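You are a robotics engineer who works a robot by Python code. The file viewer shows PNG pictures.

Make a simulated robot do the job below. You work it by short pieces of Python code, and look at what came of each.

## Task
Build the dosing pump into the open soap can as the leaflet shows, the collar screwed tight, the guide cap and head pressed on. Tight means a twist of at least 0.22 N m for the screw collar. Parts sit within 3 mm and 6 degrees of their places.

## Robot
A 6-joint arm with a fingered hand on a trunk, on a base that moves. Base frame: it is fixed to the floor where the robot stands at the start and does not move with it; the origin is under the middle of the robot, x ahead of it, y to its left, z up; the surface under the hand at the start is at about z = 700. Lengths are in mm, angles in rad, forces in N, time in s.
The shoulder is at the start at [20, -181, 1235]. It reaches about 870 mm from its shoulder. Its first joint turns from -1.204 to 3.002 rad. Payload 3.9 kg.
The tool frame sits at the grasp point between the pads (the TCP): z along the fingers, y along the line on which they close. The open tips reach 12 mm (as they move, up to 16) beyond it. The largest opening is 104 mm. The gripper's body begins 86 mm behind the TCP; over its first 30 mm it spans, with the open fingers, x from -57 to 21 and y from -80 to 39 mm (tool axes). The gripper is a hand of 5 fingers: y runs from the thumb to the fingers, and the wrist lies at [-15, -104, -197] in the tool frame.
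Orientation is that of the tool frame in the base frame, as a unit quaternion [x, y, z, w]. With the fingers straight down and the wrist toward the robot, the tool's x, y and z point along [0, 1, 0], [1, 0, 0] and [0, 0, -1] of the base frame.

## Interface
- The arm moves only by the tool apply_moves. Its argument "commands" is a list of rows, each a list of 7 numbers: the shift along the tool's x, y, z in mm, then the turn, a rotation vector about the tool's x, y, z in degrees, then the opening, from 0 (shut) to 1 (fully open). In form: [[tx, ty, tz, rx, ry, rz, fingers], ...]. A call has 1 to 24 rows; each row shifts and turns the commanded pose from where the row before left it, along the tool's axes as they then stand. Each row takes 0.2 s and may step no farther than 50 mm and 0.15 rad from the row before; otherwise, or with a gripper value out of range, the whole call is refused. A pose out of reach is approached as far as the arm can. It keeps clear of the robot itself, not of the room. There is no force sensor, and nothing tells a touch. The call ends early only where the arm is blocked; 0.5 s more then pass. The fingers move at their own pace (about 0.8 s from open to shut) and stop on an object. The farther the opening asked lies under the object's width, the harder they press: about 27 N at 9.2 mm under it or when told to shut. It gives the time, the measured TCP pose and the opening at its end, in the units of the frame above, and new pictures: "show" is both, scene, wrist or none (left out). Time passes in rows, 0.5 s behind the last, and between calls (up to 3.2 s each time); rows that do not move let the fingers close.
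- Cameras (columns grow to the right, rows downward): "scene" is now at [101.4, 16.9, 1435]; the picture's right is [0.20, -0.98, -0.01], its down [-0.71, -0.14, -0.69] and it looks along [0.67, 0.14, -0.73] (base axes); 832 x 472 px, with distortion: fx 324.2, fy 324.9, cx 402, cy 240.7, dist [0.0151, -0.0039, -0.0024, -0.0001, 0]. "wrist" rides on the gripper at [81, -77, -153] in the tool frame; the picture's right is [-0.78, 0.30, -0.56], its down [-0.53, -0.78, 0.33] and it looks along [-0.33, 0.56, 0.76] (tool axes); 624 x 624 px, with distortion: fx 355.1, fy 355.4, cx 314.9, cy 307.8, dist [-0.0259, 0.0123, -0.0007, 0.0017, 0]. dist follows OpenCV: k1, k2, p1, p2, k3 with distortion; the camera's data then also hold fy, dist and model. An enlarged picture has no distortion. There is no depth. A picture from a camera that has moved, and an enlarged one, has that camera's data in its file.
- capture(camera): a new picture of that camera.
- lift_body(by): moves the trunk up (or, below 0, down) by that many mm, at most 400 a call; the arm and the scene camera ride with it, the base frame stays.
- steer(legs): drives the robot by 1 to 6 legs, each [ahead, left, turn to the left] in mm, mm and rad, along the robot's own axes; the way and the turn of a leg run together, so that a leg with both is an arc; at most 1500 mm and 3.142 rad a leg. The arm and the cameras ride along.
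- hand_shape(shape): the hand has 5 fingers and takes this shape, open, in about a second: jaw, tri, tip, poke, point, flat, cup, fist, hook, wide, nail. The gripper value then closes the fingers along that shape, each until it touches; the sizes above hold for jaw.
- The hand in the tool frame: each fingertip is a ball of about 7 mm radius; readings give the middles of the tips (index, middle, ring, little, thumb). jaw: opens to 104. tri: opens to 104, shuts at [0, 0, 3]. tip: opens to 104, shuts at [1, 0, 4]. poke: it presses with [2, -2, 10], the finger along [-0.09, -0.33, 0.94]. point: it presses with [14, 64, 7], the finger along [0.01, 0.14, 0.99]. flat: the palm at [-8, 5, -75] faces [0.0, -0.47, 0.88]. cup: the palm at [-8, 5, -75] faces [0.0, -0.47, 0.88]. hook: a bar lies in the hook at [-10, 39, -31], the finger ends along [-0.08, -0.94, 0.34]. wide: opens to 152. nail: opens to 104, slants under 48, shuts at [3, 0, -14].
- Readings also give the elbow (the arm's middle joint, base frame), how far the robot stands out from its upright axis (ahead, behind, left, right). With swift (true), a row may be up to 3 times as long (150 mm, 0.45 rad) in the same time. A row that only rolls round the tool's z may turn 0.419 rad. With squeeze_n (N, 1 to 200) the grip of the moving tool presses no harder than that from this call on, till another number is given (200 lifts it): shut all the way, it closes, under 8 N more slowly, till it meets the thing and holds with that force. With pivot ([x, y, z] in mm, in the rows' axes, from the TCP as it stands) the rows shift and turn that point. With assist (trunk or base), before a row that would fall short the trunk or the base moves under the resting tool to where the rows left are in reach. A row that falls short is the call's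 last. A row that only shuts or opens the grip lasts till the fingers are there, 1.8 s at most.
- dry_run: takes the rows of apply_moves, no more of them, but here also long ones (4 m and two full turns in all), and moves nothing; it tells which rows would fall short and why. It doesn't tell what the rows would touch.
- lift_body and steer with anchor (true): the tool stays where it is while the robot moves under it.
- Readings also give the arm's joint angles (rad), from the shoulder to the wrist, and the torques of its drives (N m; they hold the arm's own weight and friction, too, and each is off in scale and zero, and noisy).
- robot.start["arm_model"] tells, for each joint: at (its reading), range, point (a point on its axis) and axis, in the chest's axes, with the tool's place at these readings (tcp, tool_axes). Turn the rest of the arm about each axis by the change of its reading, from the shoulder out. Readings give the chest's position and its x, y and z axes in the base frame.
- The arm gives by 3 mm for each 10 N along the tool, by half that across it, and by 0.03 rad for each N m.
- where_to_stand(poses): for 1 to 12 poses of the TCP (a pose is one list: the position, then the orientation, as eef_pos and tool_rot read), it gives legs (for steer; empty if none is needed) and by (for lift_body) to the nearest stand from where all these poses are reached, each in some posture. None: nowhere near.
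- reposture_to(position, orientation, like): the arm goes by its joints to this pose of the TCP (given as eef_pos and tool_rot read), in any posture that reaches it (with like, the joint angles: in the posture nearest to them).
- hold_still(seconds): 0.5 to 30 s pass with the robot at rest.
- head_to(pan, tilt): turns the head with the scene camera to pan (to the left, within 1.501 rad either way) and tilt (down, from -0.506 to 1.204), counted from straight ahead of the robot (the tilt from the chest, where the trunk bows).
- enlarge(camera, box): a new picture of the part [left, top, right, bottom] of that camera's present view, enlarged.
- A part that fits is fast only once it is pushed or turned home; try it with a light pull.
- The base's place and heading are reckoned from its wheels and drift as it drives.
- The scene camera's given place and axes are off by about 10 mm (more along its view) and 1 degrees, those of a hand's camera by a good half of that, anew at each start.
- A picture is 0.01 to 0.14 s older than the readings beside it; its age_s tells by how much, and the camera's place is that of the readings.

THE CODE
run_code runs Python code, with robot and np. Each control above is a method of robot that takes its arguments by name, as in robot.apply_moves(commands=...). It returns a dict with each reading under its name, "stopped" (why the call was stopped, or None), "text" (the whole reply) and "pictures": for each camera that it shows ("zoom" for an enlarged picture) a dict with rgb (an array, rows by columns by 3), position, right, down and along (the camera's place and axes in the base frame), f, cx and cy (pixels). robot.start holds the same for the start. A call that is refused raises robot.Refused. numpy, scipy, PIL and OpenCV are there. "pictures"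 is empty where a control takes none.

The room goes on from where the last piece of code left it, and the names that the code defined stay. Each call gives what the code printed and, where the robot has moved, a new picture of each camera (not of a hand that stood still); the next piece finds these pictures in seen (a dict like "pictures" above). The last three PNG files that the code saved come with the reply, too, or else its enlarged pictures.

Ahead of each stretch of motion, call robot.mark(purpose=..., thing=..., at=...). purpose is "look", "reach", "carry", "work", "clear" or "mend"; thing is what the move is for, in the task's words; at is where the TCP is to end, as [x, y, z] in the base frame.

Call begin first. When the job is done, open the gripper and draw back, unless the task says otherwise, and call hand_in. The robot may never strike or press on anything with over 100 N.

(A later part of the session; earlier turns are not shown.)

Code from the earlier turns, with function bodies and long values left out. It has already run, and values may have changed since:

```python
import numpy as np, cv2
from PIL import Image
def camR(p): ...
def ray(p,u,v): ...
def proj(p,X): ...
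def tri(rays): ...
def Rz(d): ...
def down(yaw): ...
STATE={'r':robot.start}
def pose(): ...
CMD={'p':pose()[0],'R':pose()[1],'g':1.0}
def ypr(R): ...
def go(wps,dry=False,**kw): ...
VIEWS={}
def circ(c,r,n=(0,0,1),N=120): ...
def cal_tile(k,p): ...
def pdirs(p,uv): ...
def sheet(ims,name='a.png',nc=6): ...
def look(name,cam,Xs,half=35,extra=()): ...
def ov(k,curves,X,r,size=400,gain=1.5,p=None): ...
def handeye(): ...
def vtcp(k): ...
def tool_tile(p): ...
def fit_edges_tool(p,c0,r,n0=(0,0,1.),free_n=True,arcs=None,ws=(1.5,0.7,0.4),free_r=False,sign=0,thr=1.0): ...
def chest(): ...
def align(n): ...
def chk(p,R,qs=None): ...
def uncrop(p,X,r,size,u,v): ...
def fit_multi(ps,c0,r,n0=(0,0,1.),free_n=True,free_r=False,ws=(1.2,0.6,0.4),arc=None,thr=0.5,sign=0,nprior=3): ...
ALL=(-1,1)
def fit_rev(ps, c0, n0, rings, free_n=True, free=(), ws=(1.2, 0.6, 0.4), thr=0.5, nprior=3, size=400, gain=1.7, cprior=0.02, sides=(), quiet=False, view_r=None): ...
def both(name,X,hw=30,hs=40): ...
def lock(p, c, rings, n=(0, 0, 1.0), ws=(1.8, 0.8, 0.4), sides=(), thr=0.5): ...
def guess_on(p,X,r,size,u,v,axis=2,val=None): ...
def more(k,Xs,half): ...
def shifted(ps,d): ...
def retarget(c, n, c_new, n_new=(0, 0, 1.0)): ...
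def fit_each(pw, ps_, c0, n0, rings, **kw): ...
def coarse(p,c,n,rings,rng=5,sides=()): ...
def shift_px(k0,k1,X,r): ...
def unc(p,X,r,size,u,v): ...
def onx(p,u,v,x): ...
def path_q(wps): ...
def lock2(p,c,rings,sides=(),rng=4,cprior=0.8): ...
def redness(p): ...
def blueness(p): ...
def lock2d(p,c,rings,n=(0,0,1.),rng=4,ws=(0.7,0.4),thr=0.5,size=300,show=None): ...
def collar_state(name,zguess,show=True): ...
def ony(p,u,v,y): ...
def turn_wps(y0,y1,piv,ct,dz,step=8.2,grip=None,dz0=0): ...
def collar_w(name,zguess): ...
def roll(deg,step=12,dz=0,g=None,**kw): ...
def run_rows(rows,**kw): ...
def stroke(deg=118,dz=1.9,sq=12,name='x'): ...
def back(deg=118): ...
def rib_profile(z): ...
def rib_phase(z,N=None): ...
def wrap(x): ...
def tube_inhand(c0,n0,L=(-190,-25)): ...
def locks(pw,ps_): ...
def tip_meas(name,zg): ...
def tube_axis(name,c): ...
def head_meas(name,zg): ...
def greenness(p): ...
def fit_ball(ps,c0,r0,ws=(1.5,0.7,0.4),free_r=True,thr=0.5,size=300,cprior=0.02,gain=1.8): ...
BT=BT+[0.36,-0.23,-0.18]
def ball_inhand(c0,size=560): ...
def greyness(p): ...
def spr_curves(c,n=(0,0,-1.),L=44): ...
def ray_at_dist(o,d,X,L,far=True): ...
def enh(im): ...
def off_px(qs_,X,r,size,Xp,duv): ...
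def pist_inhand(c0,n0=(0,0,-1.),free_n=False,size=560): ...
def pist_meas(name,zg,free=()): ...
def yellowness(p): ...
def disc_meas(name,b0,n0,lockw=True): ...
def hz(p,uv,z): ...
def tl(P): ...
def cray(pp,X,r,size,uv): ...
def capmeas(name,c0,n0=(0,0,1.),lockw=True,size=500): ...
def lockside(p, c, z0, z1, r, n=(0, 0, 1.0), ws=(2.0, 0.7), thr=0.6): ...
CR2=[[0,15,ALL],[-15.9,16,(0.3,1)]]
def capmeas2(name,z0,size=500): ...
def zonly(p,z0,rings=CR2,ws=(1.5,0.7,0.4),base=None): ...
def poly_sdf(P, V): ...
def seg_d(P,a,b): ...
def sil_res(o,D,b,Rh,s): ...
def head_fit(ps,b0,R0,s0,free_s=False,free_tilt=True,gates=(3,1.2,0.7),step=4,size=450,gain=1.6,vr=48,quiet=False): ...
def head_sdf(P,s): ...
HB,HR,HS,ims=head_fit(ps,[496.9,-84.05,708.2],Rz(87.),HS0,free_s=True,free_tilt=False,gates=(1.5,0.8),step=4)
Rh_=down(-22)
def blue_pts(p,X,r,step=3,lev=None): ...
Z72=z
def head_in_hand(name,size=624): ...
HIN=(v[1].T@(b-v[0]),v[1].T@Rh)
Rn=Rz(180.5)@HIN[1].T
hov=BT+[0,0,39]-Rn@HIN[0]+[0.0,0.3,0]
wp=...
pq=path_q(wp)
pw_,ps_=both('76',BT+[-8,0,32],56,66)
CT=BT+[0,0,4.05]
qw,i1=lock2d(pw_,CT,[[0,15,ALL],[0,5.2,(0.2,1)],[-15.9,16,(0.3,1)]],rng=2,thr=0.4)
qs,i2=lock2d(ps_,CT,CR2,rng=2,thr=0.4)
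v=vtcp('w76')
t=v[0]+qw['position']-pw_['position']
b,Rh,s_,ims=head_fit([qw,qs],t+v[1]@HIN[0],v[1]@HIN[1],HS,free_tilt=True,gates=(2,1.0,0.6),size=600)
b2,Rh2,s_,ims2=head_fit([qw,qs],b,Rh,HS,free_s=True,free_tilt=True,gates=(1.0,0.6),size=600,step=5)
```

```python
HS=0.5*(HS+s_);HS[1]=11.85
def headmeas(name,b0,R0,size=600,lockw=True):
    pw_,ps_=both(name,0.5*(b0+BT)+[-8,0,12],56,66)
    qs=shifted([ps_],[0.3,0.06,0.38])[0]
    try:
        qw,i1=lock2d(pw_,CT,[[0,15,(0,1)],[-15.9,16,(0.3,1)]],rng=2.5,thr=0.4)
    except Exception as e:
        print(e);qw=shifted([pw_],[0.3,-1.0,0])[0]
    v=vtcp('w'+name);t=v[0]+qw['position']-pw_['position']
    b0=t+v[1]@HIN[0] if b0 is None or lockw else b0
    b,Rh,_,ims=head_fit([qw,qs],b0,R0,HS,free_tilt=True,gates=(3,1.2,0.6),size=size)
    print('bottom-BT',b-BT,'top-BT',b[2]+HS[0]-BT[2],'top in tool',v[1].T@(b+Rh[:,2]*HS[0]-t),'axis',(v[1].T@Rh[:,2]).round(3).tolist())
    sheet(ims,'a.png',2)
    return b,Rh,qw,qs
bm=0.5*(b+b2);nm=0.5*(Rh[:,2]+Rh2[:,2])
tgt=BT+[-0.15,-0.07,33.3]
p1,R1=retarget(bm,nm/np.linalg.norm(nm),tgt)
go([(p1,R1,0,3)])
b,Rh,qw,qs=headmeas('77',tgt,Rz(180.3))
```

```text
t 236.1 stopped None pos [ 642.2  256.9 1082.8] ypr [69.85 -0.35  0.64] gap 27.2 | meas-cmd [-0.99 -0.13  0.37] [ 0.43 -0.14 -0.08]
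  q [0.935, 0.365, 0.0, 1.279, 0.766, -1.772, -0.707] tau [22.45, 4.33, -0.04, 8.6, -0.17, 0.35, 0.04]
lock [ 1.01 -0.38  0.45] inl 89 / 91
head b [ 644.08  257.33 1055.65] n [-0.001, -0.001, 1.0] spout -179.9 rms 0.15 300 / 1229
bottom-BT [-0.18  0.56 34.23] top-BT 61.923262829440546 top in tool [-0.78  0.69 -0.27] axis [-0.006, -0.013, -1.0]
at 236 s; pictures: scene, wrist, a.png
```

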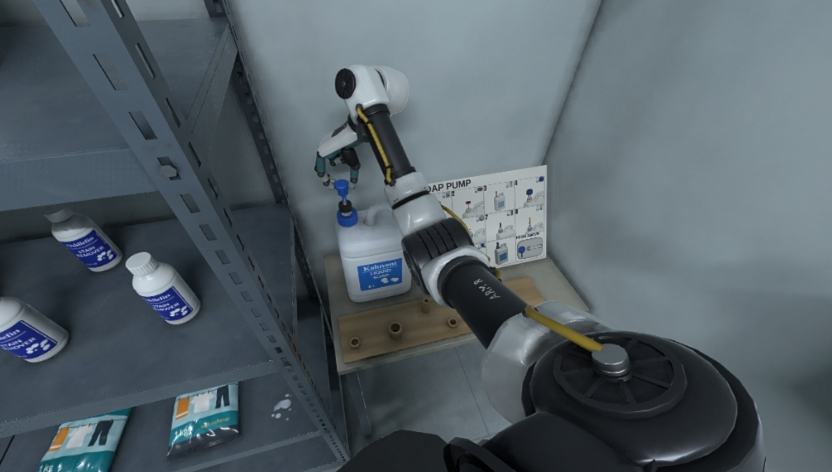

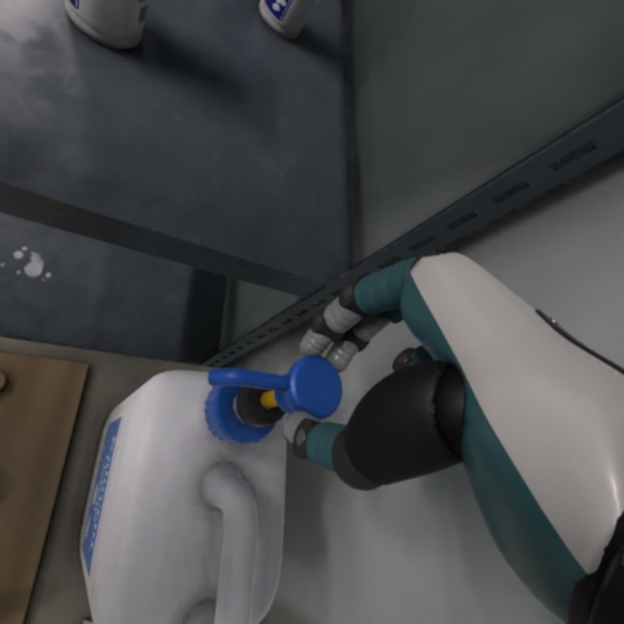

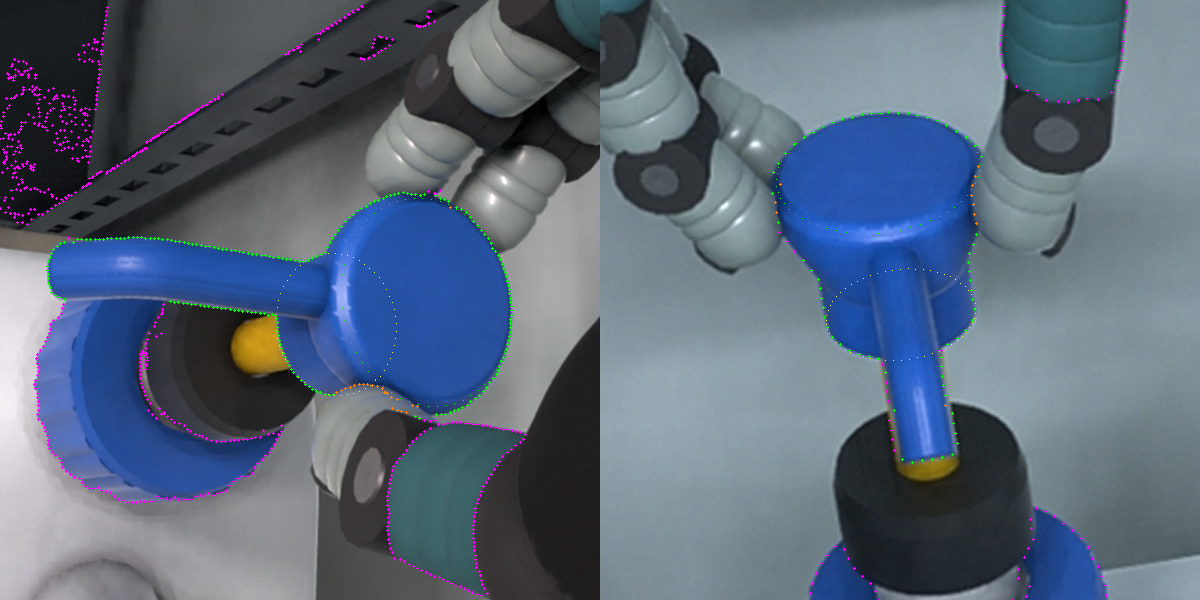

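```python
P0=CMD['p'].copy()
go([(P0+[0.1,-0.7,-2],None,0,2),(P0+[0.2,-0.7,-8],None,0,3),(P0+[0.3,-0.7,-17],None,0,4.5)])
b,Rh,qw,qs=headmeas('78',BT+[0,0,17.5],Rz(180.3))
```

```text
t 238.1 stopped None pos [ 642.8  257.8 1072. ] ypr [69.85 -0.76  0.33] gap 28.8 | meas-cmd [-0.69  1.47  6.57] [ 0.58 -0.63 -0.07]
  q [0.915, 0.363, 0.0, 1.278, 0.766, -1.744, -0.719] tau [15.37, 3.8, -0.03, 4.12, -0.39, -0.21, -0.14]
lock [-0.14 -0.68 -0.19] inl 85 / 89
head b [ 643.9   257.47 1046.47] n [-0.018, 0.005, 1.0] spout 179.77 rms 0.15 293 / 1095
bottom-BT [-0.36  0.7  25.05] top-BT 52.742424798135744 top in tool [-0.67  0.48 -2.62] axis [0.006, -0.007, -1.0]
at 238 s; pictures: scene, wrist, a.png
```

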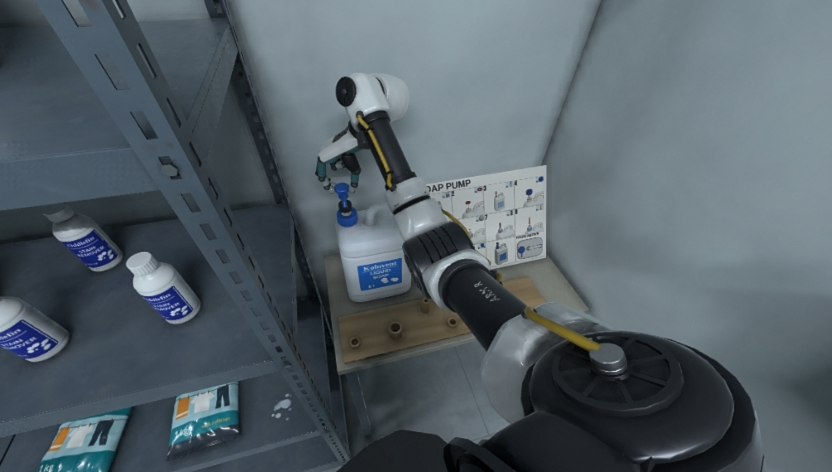

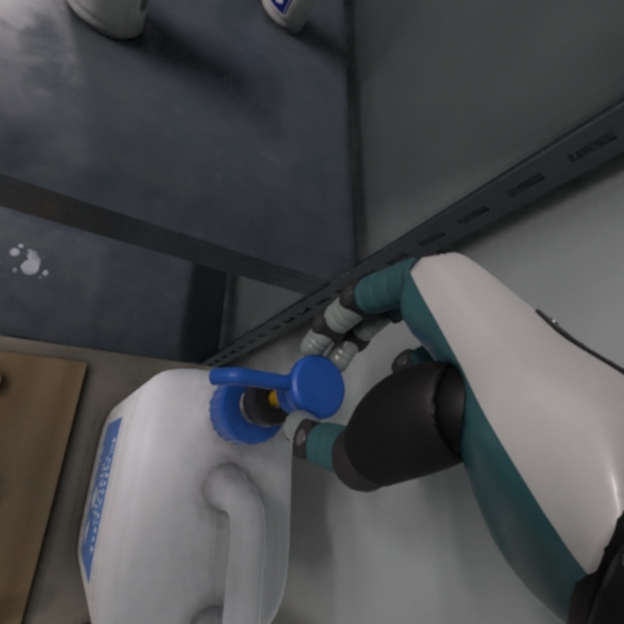

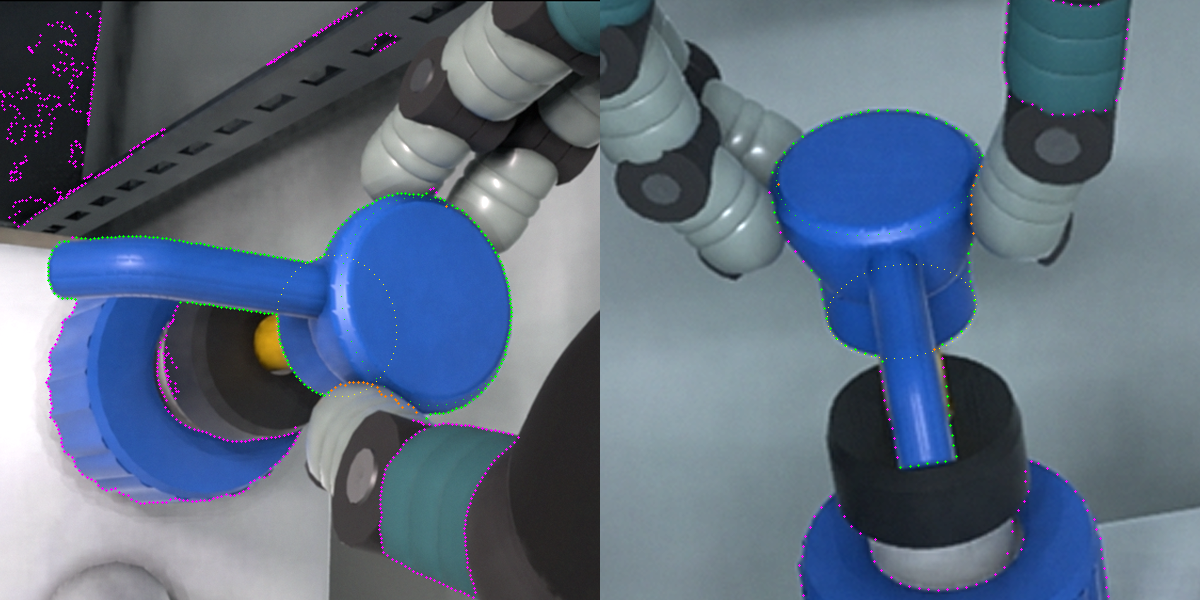

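```python
# leaflet plane from panel corners seen in several calibrated views
t44=cal_tile('w44',VIEWS['w44']['tiles'][3]);z72=cal_tile('w72',Z72)
X1,e=tri([ray(t44,568.5,326),ray(z72,852-624,76)]);print(X1,e)
def onplane(p,uv,P0_,n_):
    o,d=ray(p,*uv);return o+d*((P0_-o)@n_)/(d@n_)
def rect(p,P0_,ex,ey,w,h,s):
    U,V=np.meshgrid(np.arange(int(w*s))/s,np.arange(int(h*s))/s);P=P0_+U[...,None]*ex+V[...,None]*ey
    uv=proj(p,P.reshape(-1,3)).reshape(U.shape+(2,)).astype(np.float32)
    return cv2.remap(p['rgb'],uv[...,0],uv[...,1],cv2.INTER_CUBIC)
# directions of the panel lines from the w44 tile (vanishing directions)
def ldir(p,a,b): return np.cross(ray(p,*a)[1],ray(p,*b)[1])
ex=np.cross(ldir(t44,(42,198),(567,326)),ldir(t44,(0,557),(447,532)));ex/=np.linalg.norm(ex);ex*=-np.sign(ex[1])
ey=np.cross(ldir(t44,(378,277),(265,543)),ldir(t44,(567,326),(447,532)));ey/=np.linalg.norm(ey);ey*=-np.sign(ey[2])
print(ex,ey,ex@ey)
ex=np.array([ex[0],ex[1],0]);ex/=np.linalg.norm(ex);ey-=ex*(ex@ey);ey/=np.linalg.norm(ey)
im=rect(z72,X1-3*ex-3*ey,ex,ey,70,70,12)
Image.fromarray(np.clip(im*1.5,0,255).astype(np.uint8)).save('a.png')
```

```text
[ 648.99 -149.52  788.5 ] [0.0, 0.0]
[ 0.02 -1.   -0.01] [-0.48 -0.04 -0.88] 0.035297936014525085
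at 238 s; pictures: a.png
```

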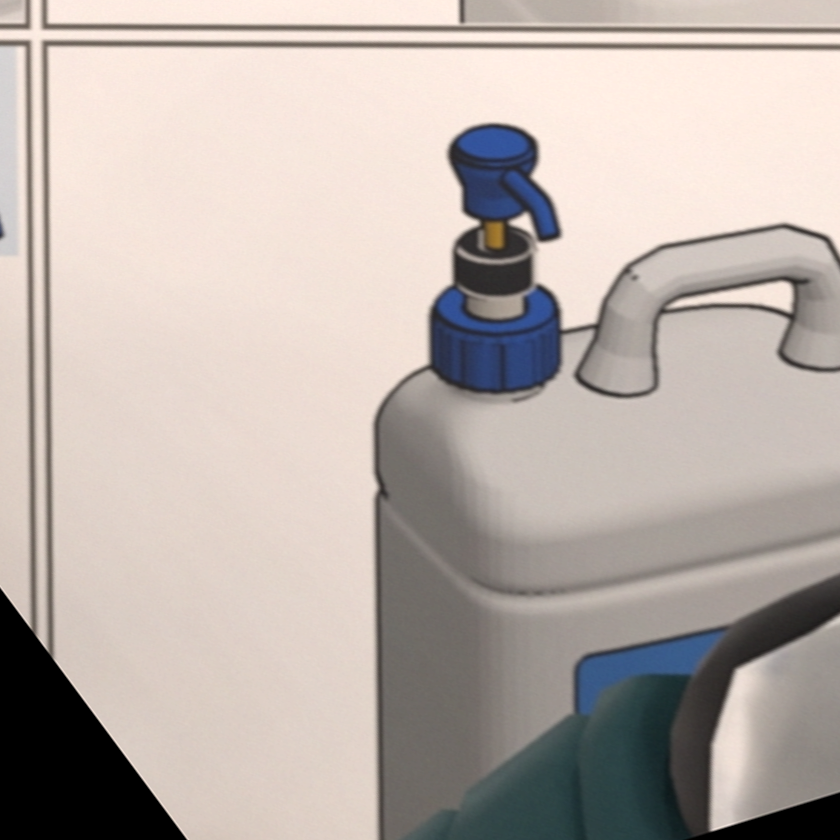

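```python
im=np.clip(rect(z72,X1+28*ex+5*ey,ex,ey,22,28,40)*1.5,0,255).astype(np.uint8)
im2=im.copy()
for y in range(0,im.shape[0],50):
    cv2.line(im2,(0,y),(30,y),(255,0,0),1);cv2.putText(im2,str(y),(32,y+4),0,0.45,(255,0,0),1)
# orthographic model
def draw(im,cx,y0,s,el,zs):
    for z,r,col in zs:
        cv2.ellipse(im,(int(cx*8),int((y0-z*s*np.cos(el))*8)),(int(r*s*8),int(r*s*np.sin(el)*8)),0,0,360,col,1,cv2.LINE_AA,3)
cx=410;s=8.3;el=np.radians(30);y0=522
draw(im2,cx,y0,s,el,[(-24.3,24.9,(0,255,0)),(-24.3,12,(0,255,0)),(4,15,(255,0,0)),(-12,16,(255,0,0)),(4,5,(255,0,0)),(23,11.85,(255,255,0)),(23+27.7,15.6,(255,255,0))])
sheet([im,im2],'a.png',2)
```

```text
at 238 s; pictures: a.png
```

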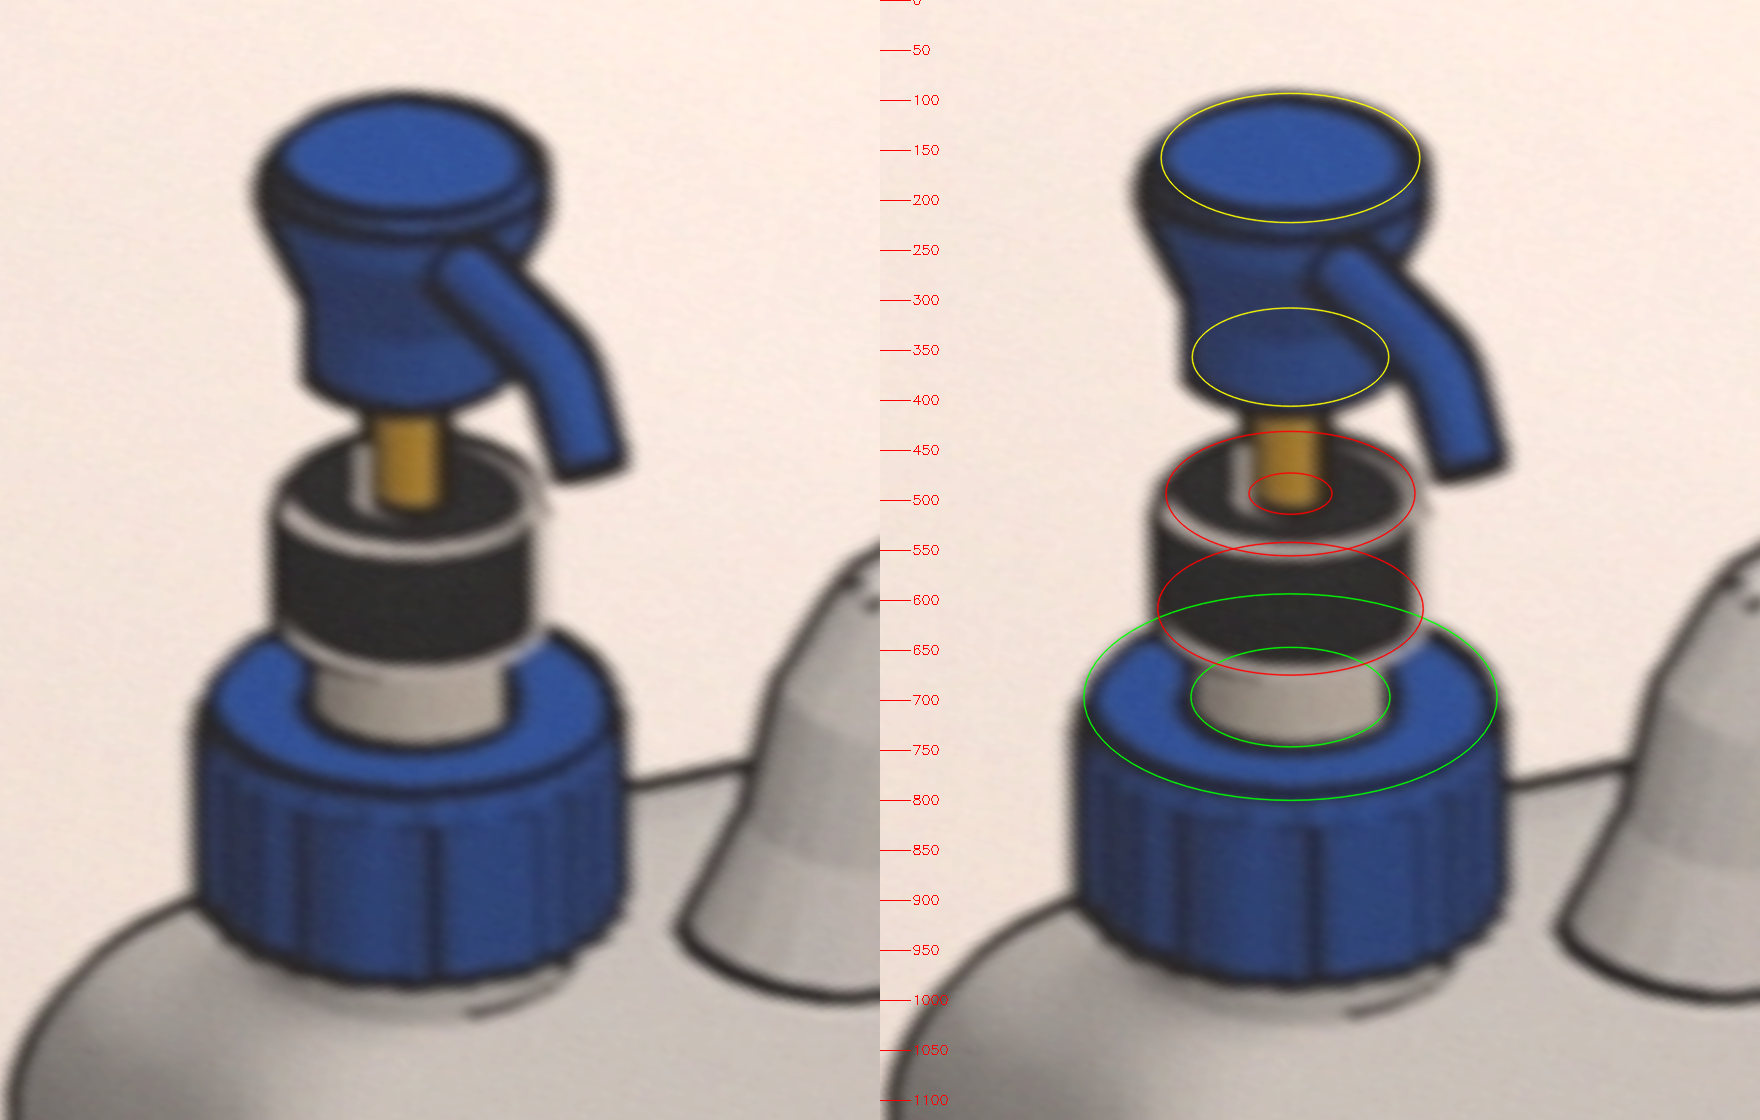

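```python
robot.mark(purpose='work',thing='press the pump head home',at=[float(x) for x in pose()[0]+[0,0,-3]])
P1=CMD['p'].copy()
go([(None,None,0,3),(P1+[0.3,-0.7,-9],None,0,3)],squeeze_n=16)
b,Rh,qw,qs=headmeas('79',BT+[0,0,23],Rz(180.3))
print(STATE['r']['fingertips'])
```

```text
t 239.4 stopped None pos [ 641.9  256.9 1066.4] ypr [69.72 -0.87  0.31] gap 28.8 | meas-cmd [-1.89  1.27  9.97] [ 0.56 -0.75 -0.21]
  q [0.906, 0.365, 0.0, 1.269, 0.766, -1.726, -0.731] tau [11.99, 4.68, 0.23, 2.62, -0.35, -0.76, -0.08]
lock [ 0.67 -1.1   0.17] inl 82 / 88
head b [ 644.48  257.5  1041.37] n [-0.018, -0.021, 1.0] spout -179.63 rms 0.15 258 / 1097
bottom-BT [ 0.22  0.73 19.95] top-BT 47.64466432001973 top in tool [-0.97  0.56 -3.35] axis [-0.005, -0.031, -1.0]
[[8.8, 18.9, 3.0], [-8.3, 21.2, 1.5], [-25.4, -4.6, -64.9], [-37.4, -5.8, -70.1], [1.1, -21.3, 3.1]]
at 239 s; pictures: scene, wrist, a.png
```

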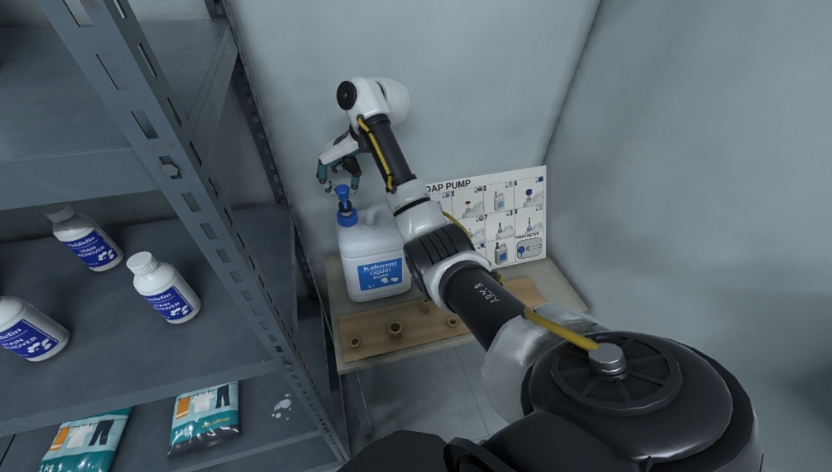

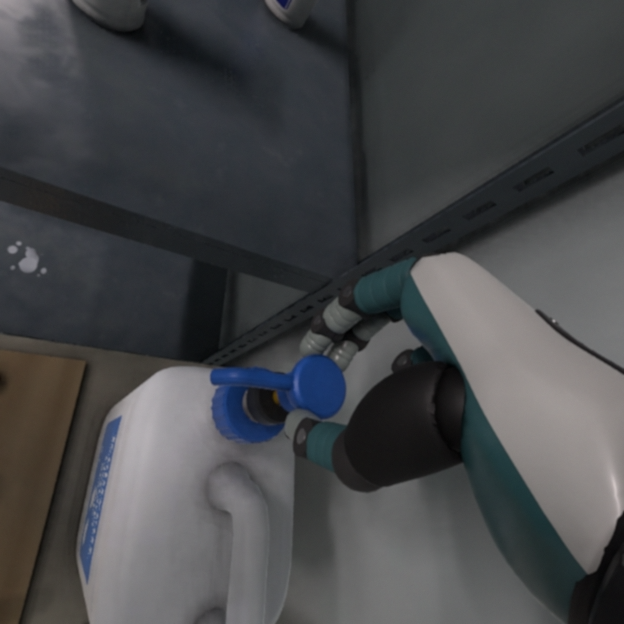

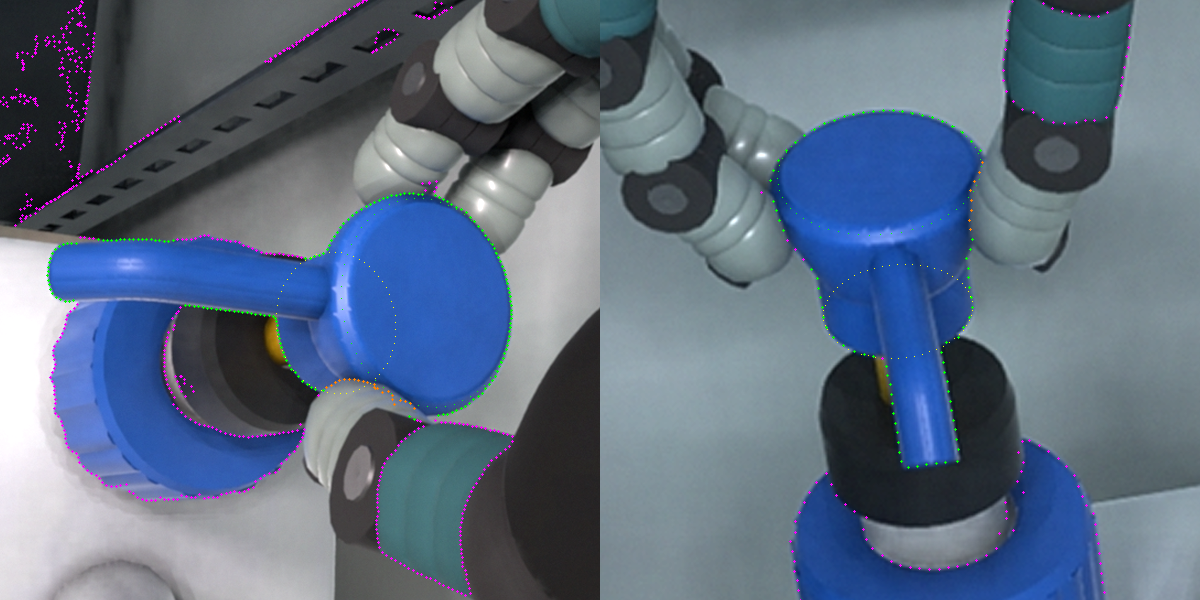

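```python
go([(P1+[0.3,-1.2,-17],None,0,2.7)],squeeze_n=20)
b,Rh,qw,qs=headmeas('80',BT+[0,0,17],Rz(180.3))
print(STATE['r']['fingertips'])
```

```text
t 240.5 stopped None pos [ 640.6  256.  1053.6] ypr [69.85 -0.44  0.5 ] gap 22.0 | meas-cmd [-3.19  0.87  5.17] [ 0.53 -0.28 -0.08]
  q [0.885, 0.365, 0.0, 1.265, 0.768, -1.712, -0.74] tau [18.03, 5.47, -0.18, 5.08, -0.54, 0.39, -0.24]
lock [ 0.69 -0.72  0.27] inl 86 / 91
head b [ 642.18  253.12 1023.86] n [-0.029, 0.138, 0.99] spout -179.79 rms 0.23 38 / 1099
bottom-BT [-2.08 -3.65  2.44] top-BT 30.132640861636673 top in tool [0.22 1.04 2.47] axis [0.067, 0.111, -0.992]
[[8.8, 14.3, 3.0], [-8.6, 18.0, 2.0], [-24.6, -4.0, -66.2], [-37.2, -4.9, -71.0], [3.1, -13.7, 1.2]]
at 241 s; pictures: scene, wrist, a.png
```

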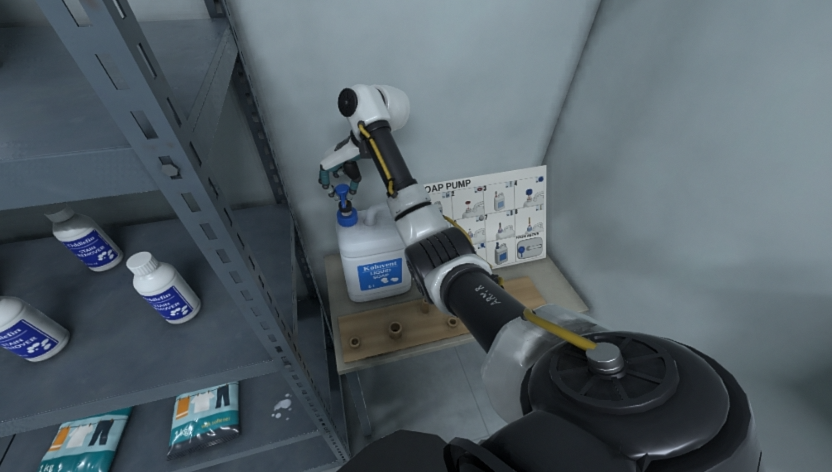

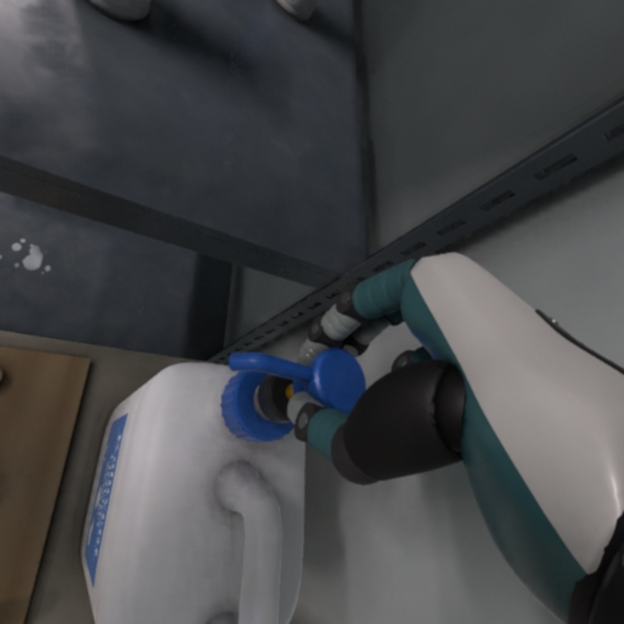

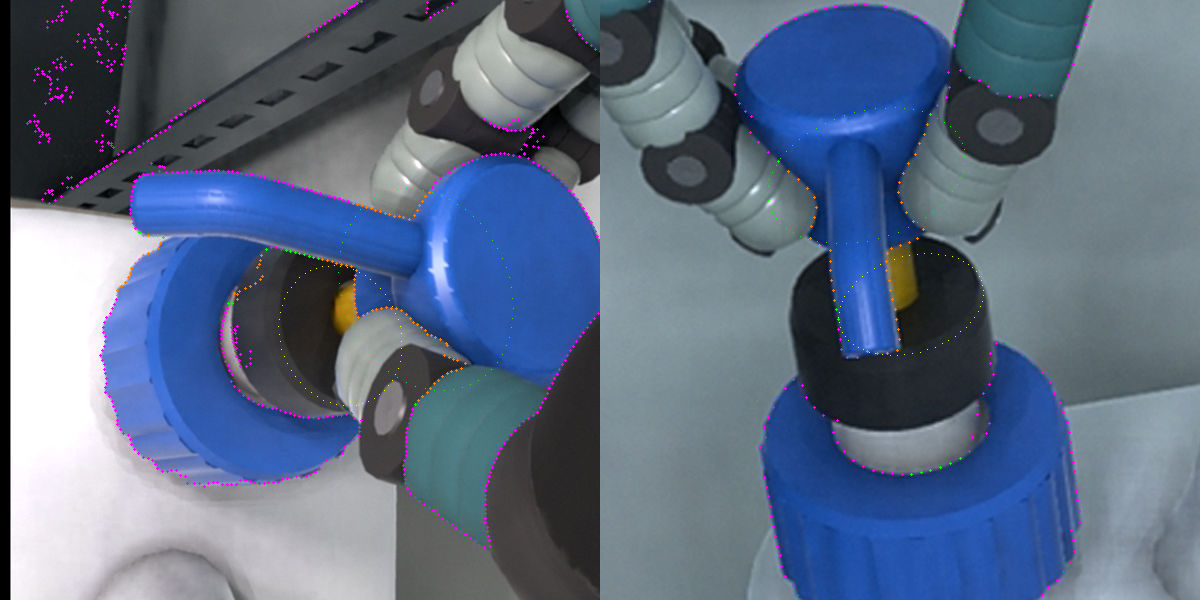

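```python
best=None
for z0 in (19,22):
    for yw in (173,177):
        b,Rh,_,ims=head_fit([qw,qs],BT+[0,0.3,z0],Rz(yw),HS,free_tilt=True,gates=(3,1.2,0.6),size=600)
        print(b-BT)
sheet(ims,'a.png',2)
```

```text
head b [ 645.21  256.86 1041.87] n [0.02, 0.027, 0.999] spout 175.57 rms 0.14 237 / 1124
[ 0.95  0.09 20.45]
head b [ 645.21  256.86 1041.87] n [0.02, 0.027, 0.999] spout 175.57 rms 0.14 237 / 1113
[ 0.95  0.09 20.45]
head b [ 645.21  256.86 1041.87] n [0.02, 0.027, 0.999] spout 175.57 rms 0.14 237 / 1126
[ 0.95  0.09 20.45]
head b [ 645.21  256.86 1041.87] n [0.02, 0.027, 0.999] spout 175.57 rms 0.14 237 / 1120
[ 0.95  0.09 20.45]
at 241 s; pictures: a.png
```

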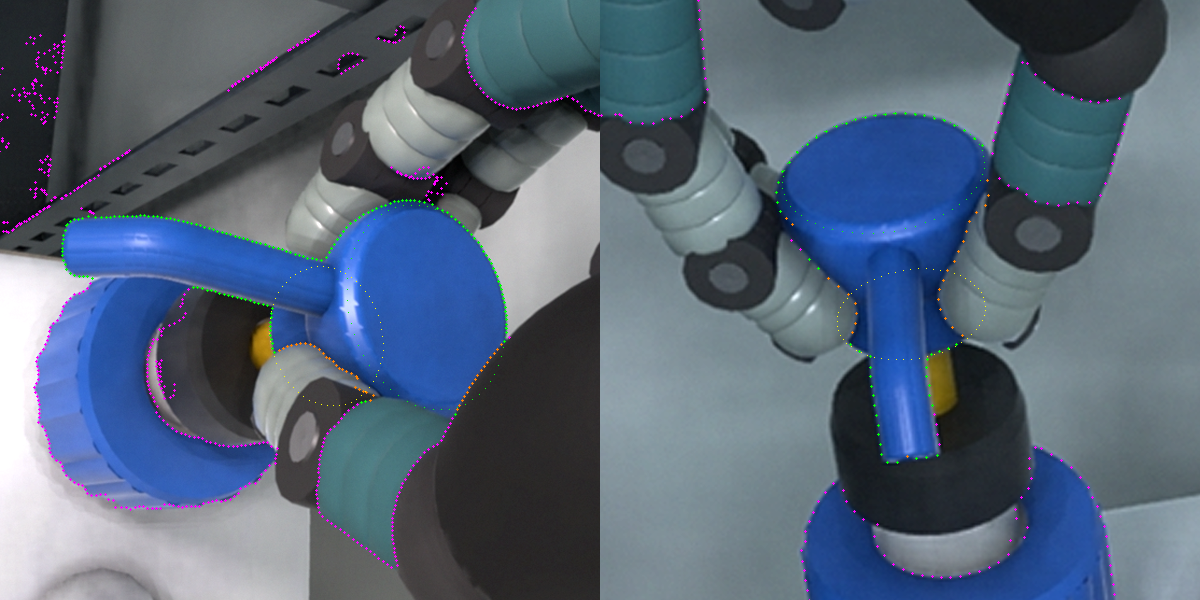

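```python
v=vtcp('w80');t=v[0]+np.array([0.69,-0.72,0.27]);print(t-BT,pose()[0]-BT,CMD['p']-BT)
print('bottom in tool',v[1].T@(b-t),'top',v[1].T@(b+Rh[:,2]*HS[0]-t),v[1].T@Rh[:,2])
print(ypr(CMD['R']))
```

```text
[-3.03 -0.86 32.34] [-3.66 -0.77 32.18] [-0.47 -1.64 27.01]
bottom in tool [-3.32  2.36 11.89] top [ -3.78   3.02 -15.79] [-0.02  0.02 -1.  ]
[69.94 -0.36  1.09]
at 241 s; pictures: none, as the robot has not moved
```

```python
_=lock2d(cal_tile('s80',VIEWS['s80']['tiles'][0]),CT,CR2,rng=2,thr=0.4)
Q=Rz(4.9)
ax=np.array([BT[0],BT[1],0])
pc=CMD['p']+[-2.6,0.3,5.2]
p1=ax+Q@(pc-ax);R1=Q@CMD['R']
print(p1-BT)
robot.mark(purpose='work',thing='turn the head\'s spout square to the can',at=[float(x) for x in p1])
go([(pc,None,0,6),(p1,R1,0,5,2.5)],squeeze_n=8)
b,Rh,qw,qs=headmeas('81',BT+[0,0,21],Rz(179),lockw=False)
print(STATE['r']['fingertips'])
_=lock2d(cal_tile('s81',VIEWS['s81']['tiles'][0]),CT,CR2,rng=2,thr=0.4)
```

```text
lock [0.27 0.05 0.34] inl 135 / 138
[-2.94 -1.6  32.21]
t 241.7 stopped None pos [ 639.4  256.1 1054.8] ypr [74.94 -0.45  0.75] gap 22.8 | meas-cmd [-1.92  0.93  1.17] [ 0.31 -0.17  0.11]
  q [0.909, 0.367, 0.0, 1.234, 0.799, -1.751, -0.817] tau [21.57, 6.21, 0.05, 8.47, -0.11, 0.16, 0.01]
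lock [ 0.35 -0.36  0.11] inl 78 / 85
head b [ 644.92  256.41 1041.72] n [-0.016, 0.038, 0.999] spout 176.84 rms 0.18 136 / 963
bottom-BT [ 0.66 -0.36 20.3 ] top-BT 47.99804842648791 top in tool [ -4.2    2.31 -15.17] axis [0.017, 0.018, -1.0]
[[8.0, 15.0, 2.6], [-8.0, 19.2, 3.0], [-24.6, -4.0, -66.2], [-37.2, -4.9, -71.0], [0.4, -15.2, 1.8]]
lock [0.28 0.06 0.34] inl 122 / 128
at 242 s; pictures: scene, wrist, a.png
```

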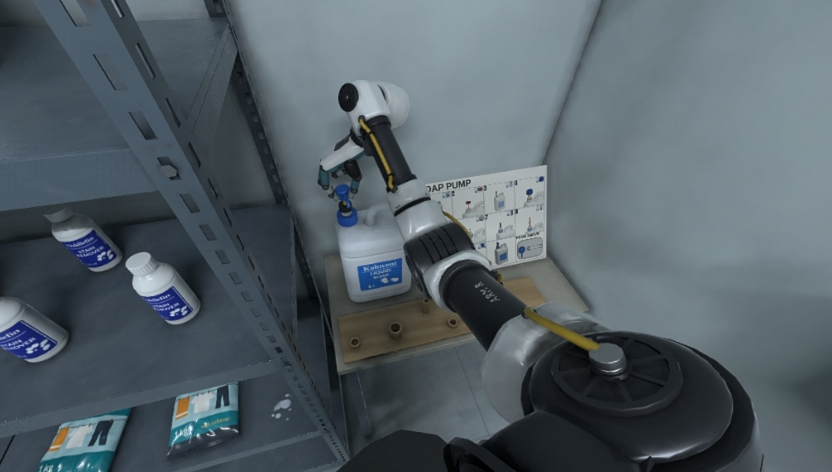

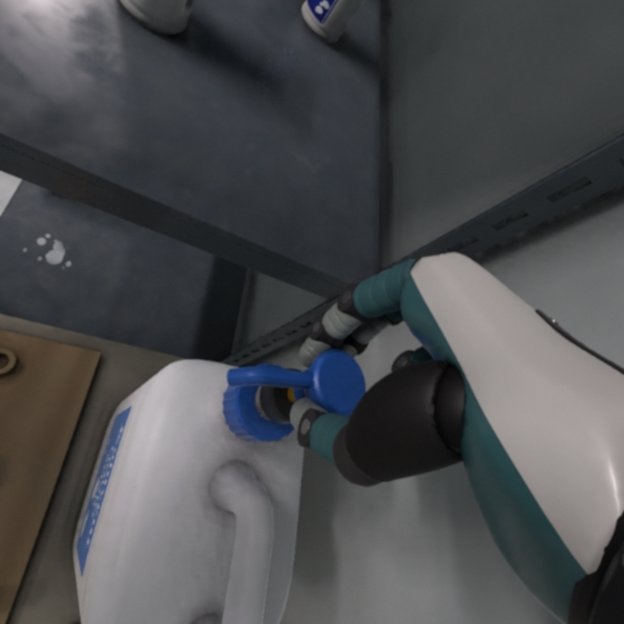

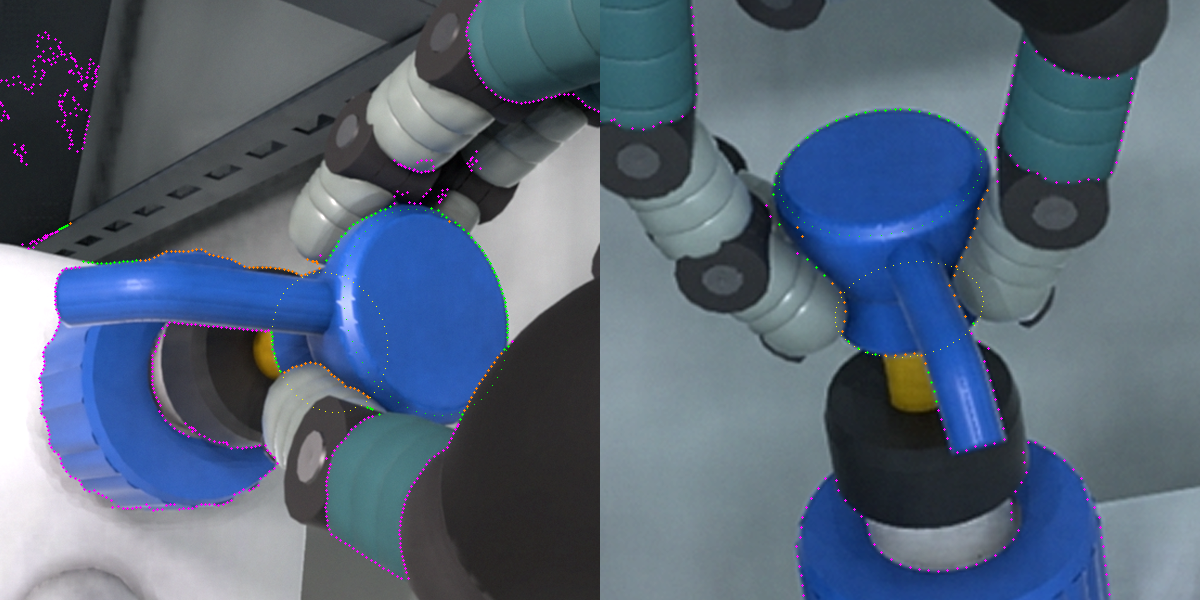

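```python
for yw in (186,190):
    b,Rh,_,ims=head_fit([qw,qs],BT+[0.5,0,20.7],Rz(yw),HS,free_tilt=True,gates=(3,1.2,0.6),size=600)
    print(b-BT)
sheet(ims,'a.png',2)
```

```text
head b [ 644.44  256.34 1041.94] n [0.005, 0.042, 0.999] spout -172.39 rms 0.16 204 / 948
[ 0.18 -0.43 20.52]
head b [ 644.45  256.35 1041.93] n [0.005, 0.042, 0.999] spout -172.4 rms 0.16 204 / 943
[ 0.19 -0.42 20.51]
at 242 s; pictures: a.png
```

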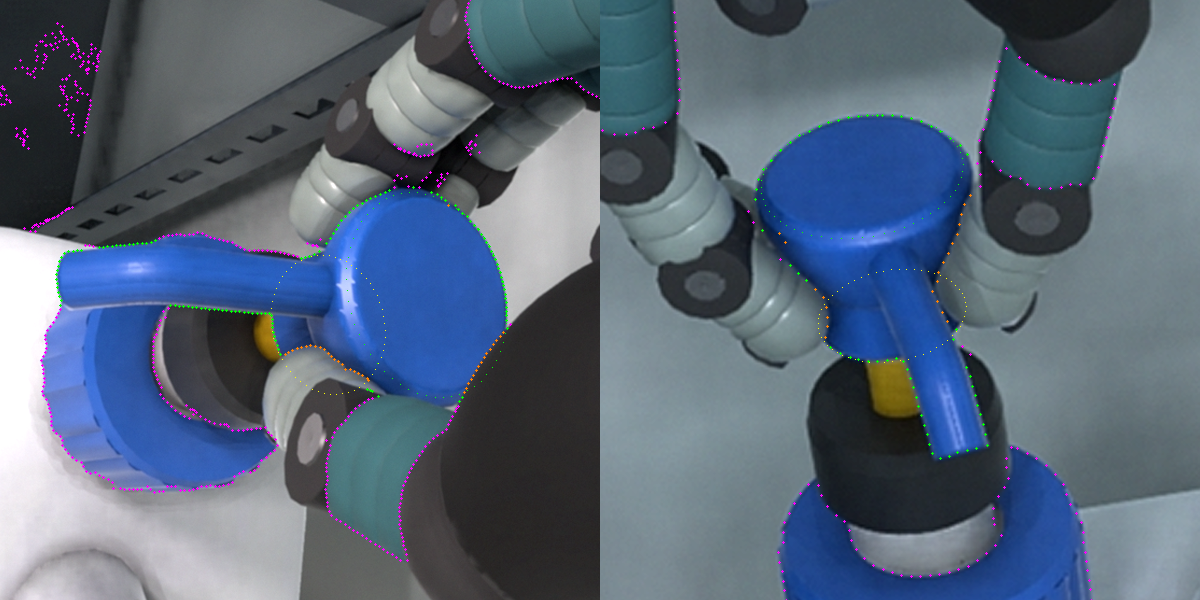

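```python
Q=Rz(-7.0)
p1=ax+Q@(CMD['p']-ax);R1=Q@CMD['R']
P2=p1.copy()
robot.mark(purpose='work',thing='square the spout and try the head with a light pull',at=[float(x) for x in p1+[0,0,6]])
go([(p1+[0,0,1],R1,0,5,3.5),(p1+[0,0,6],R1,0,2.5)])
def hfit(name,z0,yaws=(180.5,175,186)):
    pw_,ps_=both(name,BT+[-8,0,z0/2+12],56,66)
    qs,_=lock2d(ps_,CT,CR2,rng=1.5,thr=0.4)
    qw,_=lock2d(pw_,CT,[[0,15,(0,1)],[-15.9,16,(0.3,1)]],rng=2.5,thr=0.4)
    out=[]
    for z in np.atleast_1d(z0):
      for yw in yaws:
        b,Rh,_,ims=head_fit([qw,qs],BT+[0,0,z],Rz(yw),HS,free_tilt=True,gates=(3,1.2,0.6),size=600,quiet=True)
        sc=0
        for p in (qw,qs):
            q=blue_pts(p,b+Rh@[15,0,14],45,4);D=pdirs(p,q)@camR(p).T;D/=np.linalg.norm(D,axis=1)[:,None];sc+=(np.abs(sil_res(p['position'],D,b,Rh,HS))<0.4).sum()
        out.append((sc,b,Rh,ims))
    sc,b,Rh,ims=max(out,key=lambda x:x[0])
    print('score',sc,'bottom-BT',b-BT,'n',Rh[:,2].round(3).tolist(),'spout',round(np.degrees(np.arctan2(Rh[1,0],Rh[0,0]))%360,2));sheet(ims,'a.png',2)
    return b,Rh,qw,qs
b,Rh,qw,qs=hfit('82',23)
```

```text
t 242.9 stopped None pos [ 639.1  256.1 1061.2] ypr [68.33 -0.26  0.77] gap 19.1 | meas-cmd [-2.05  0.56  1.57] [ 0.34 -0.03  0.49]
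  q [0.88, 0.365, 0.0, 1.306, 0.757, -1.73, -0.691] tau [22.51, 5.87, -0.07, 8.3, -0.07, 0.36, -0.06]
lock [ 0.39 -0.05  0.48] inl 147 / 153
lock [ 0.27 -0.81  0.02] inl 73 / 83
score 191 bottom-BT [ 0.39 -1.13 26.48] n [0.012, 0.007, 1.0] spout 181.36
at 243 s; pictures: scene, wrist, a.png
```

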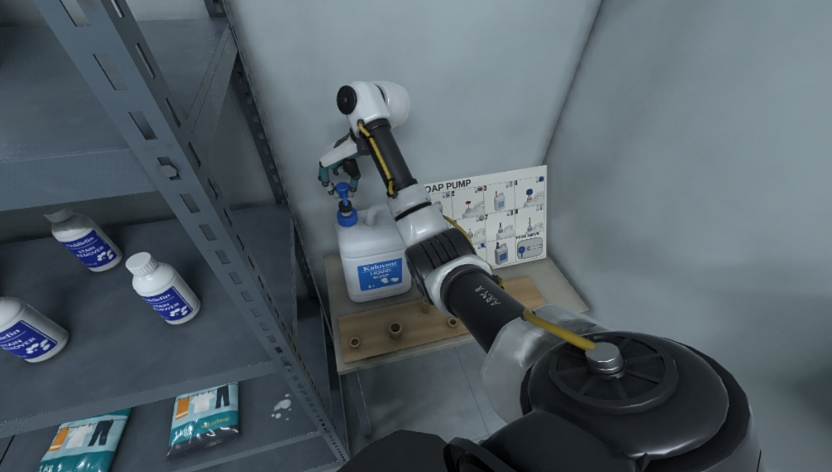

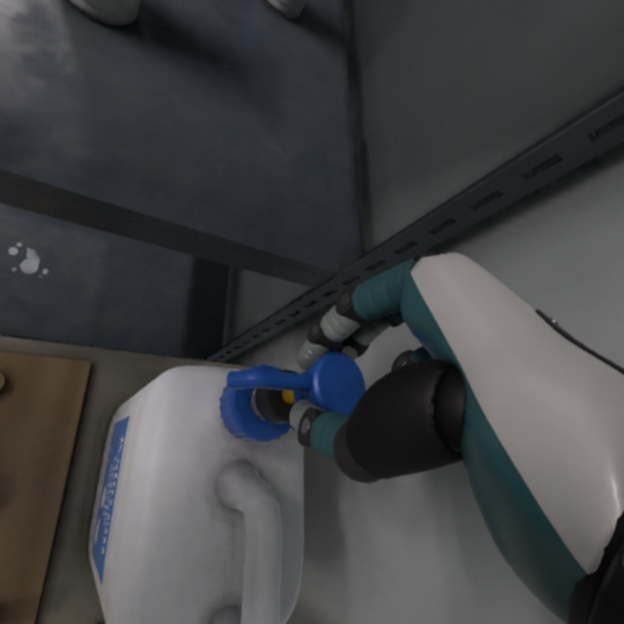

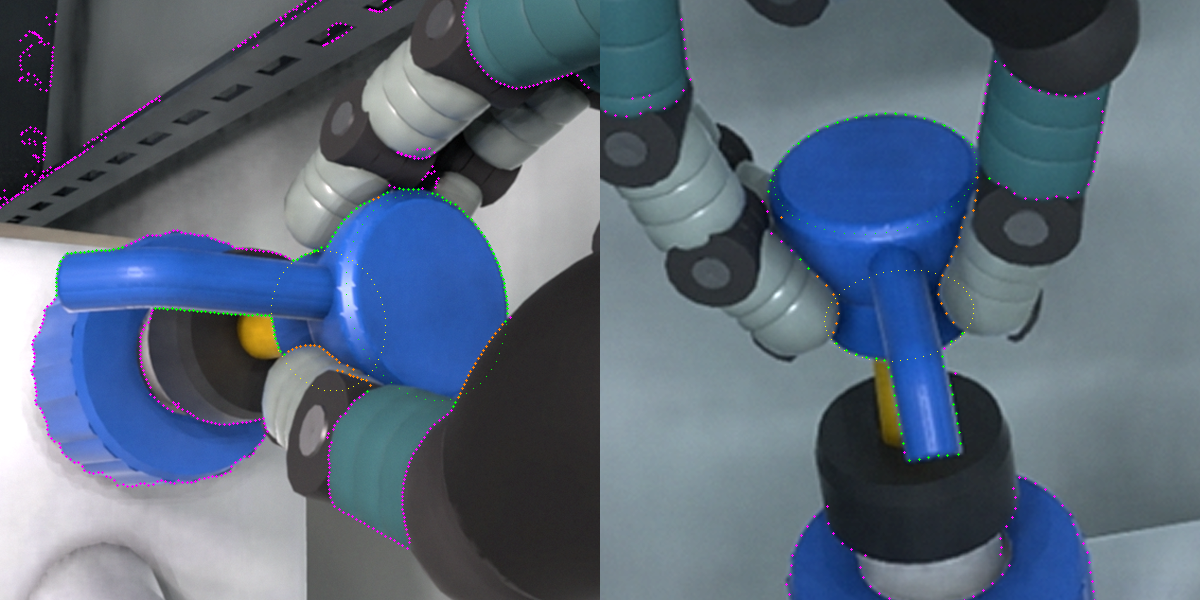

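```python
go([(P2+[0,0.9,18.5],None,0,4.2)])
b,Rh,qw,qs=hfit('83',38.5,yaws=(181,))
```

```text
t 243.9 stopped None pos [ 640.1  257.4 1071.3] ypr [68.33 -0.26  0.77] gap 20.4 | meas-cmd [-1.05  0.96 -0.83] [ 0.34 -0.03  0.49]
  q [0.897, 0.365, 0.0, 1.314, 0.759, -1.752, -0.679] tau [23.0, 4.95, -0.08, 8.12, -0.15, 0.25, -0.05]
lock [0.37 0.14 0.46] inl 145 / 151
lock [ 0.16 -0.78 -0.04] inl 86 / 93
score 233 bottom-BT [ 0.47 -1.03 37.57] n [-0.002, 0.012, 1.0] spout 180.67
at 244 s; pictures: scene, wrist, a.png
```

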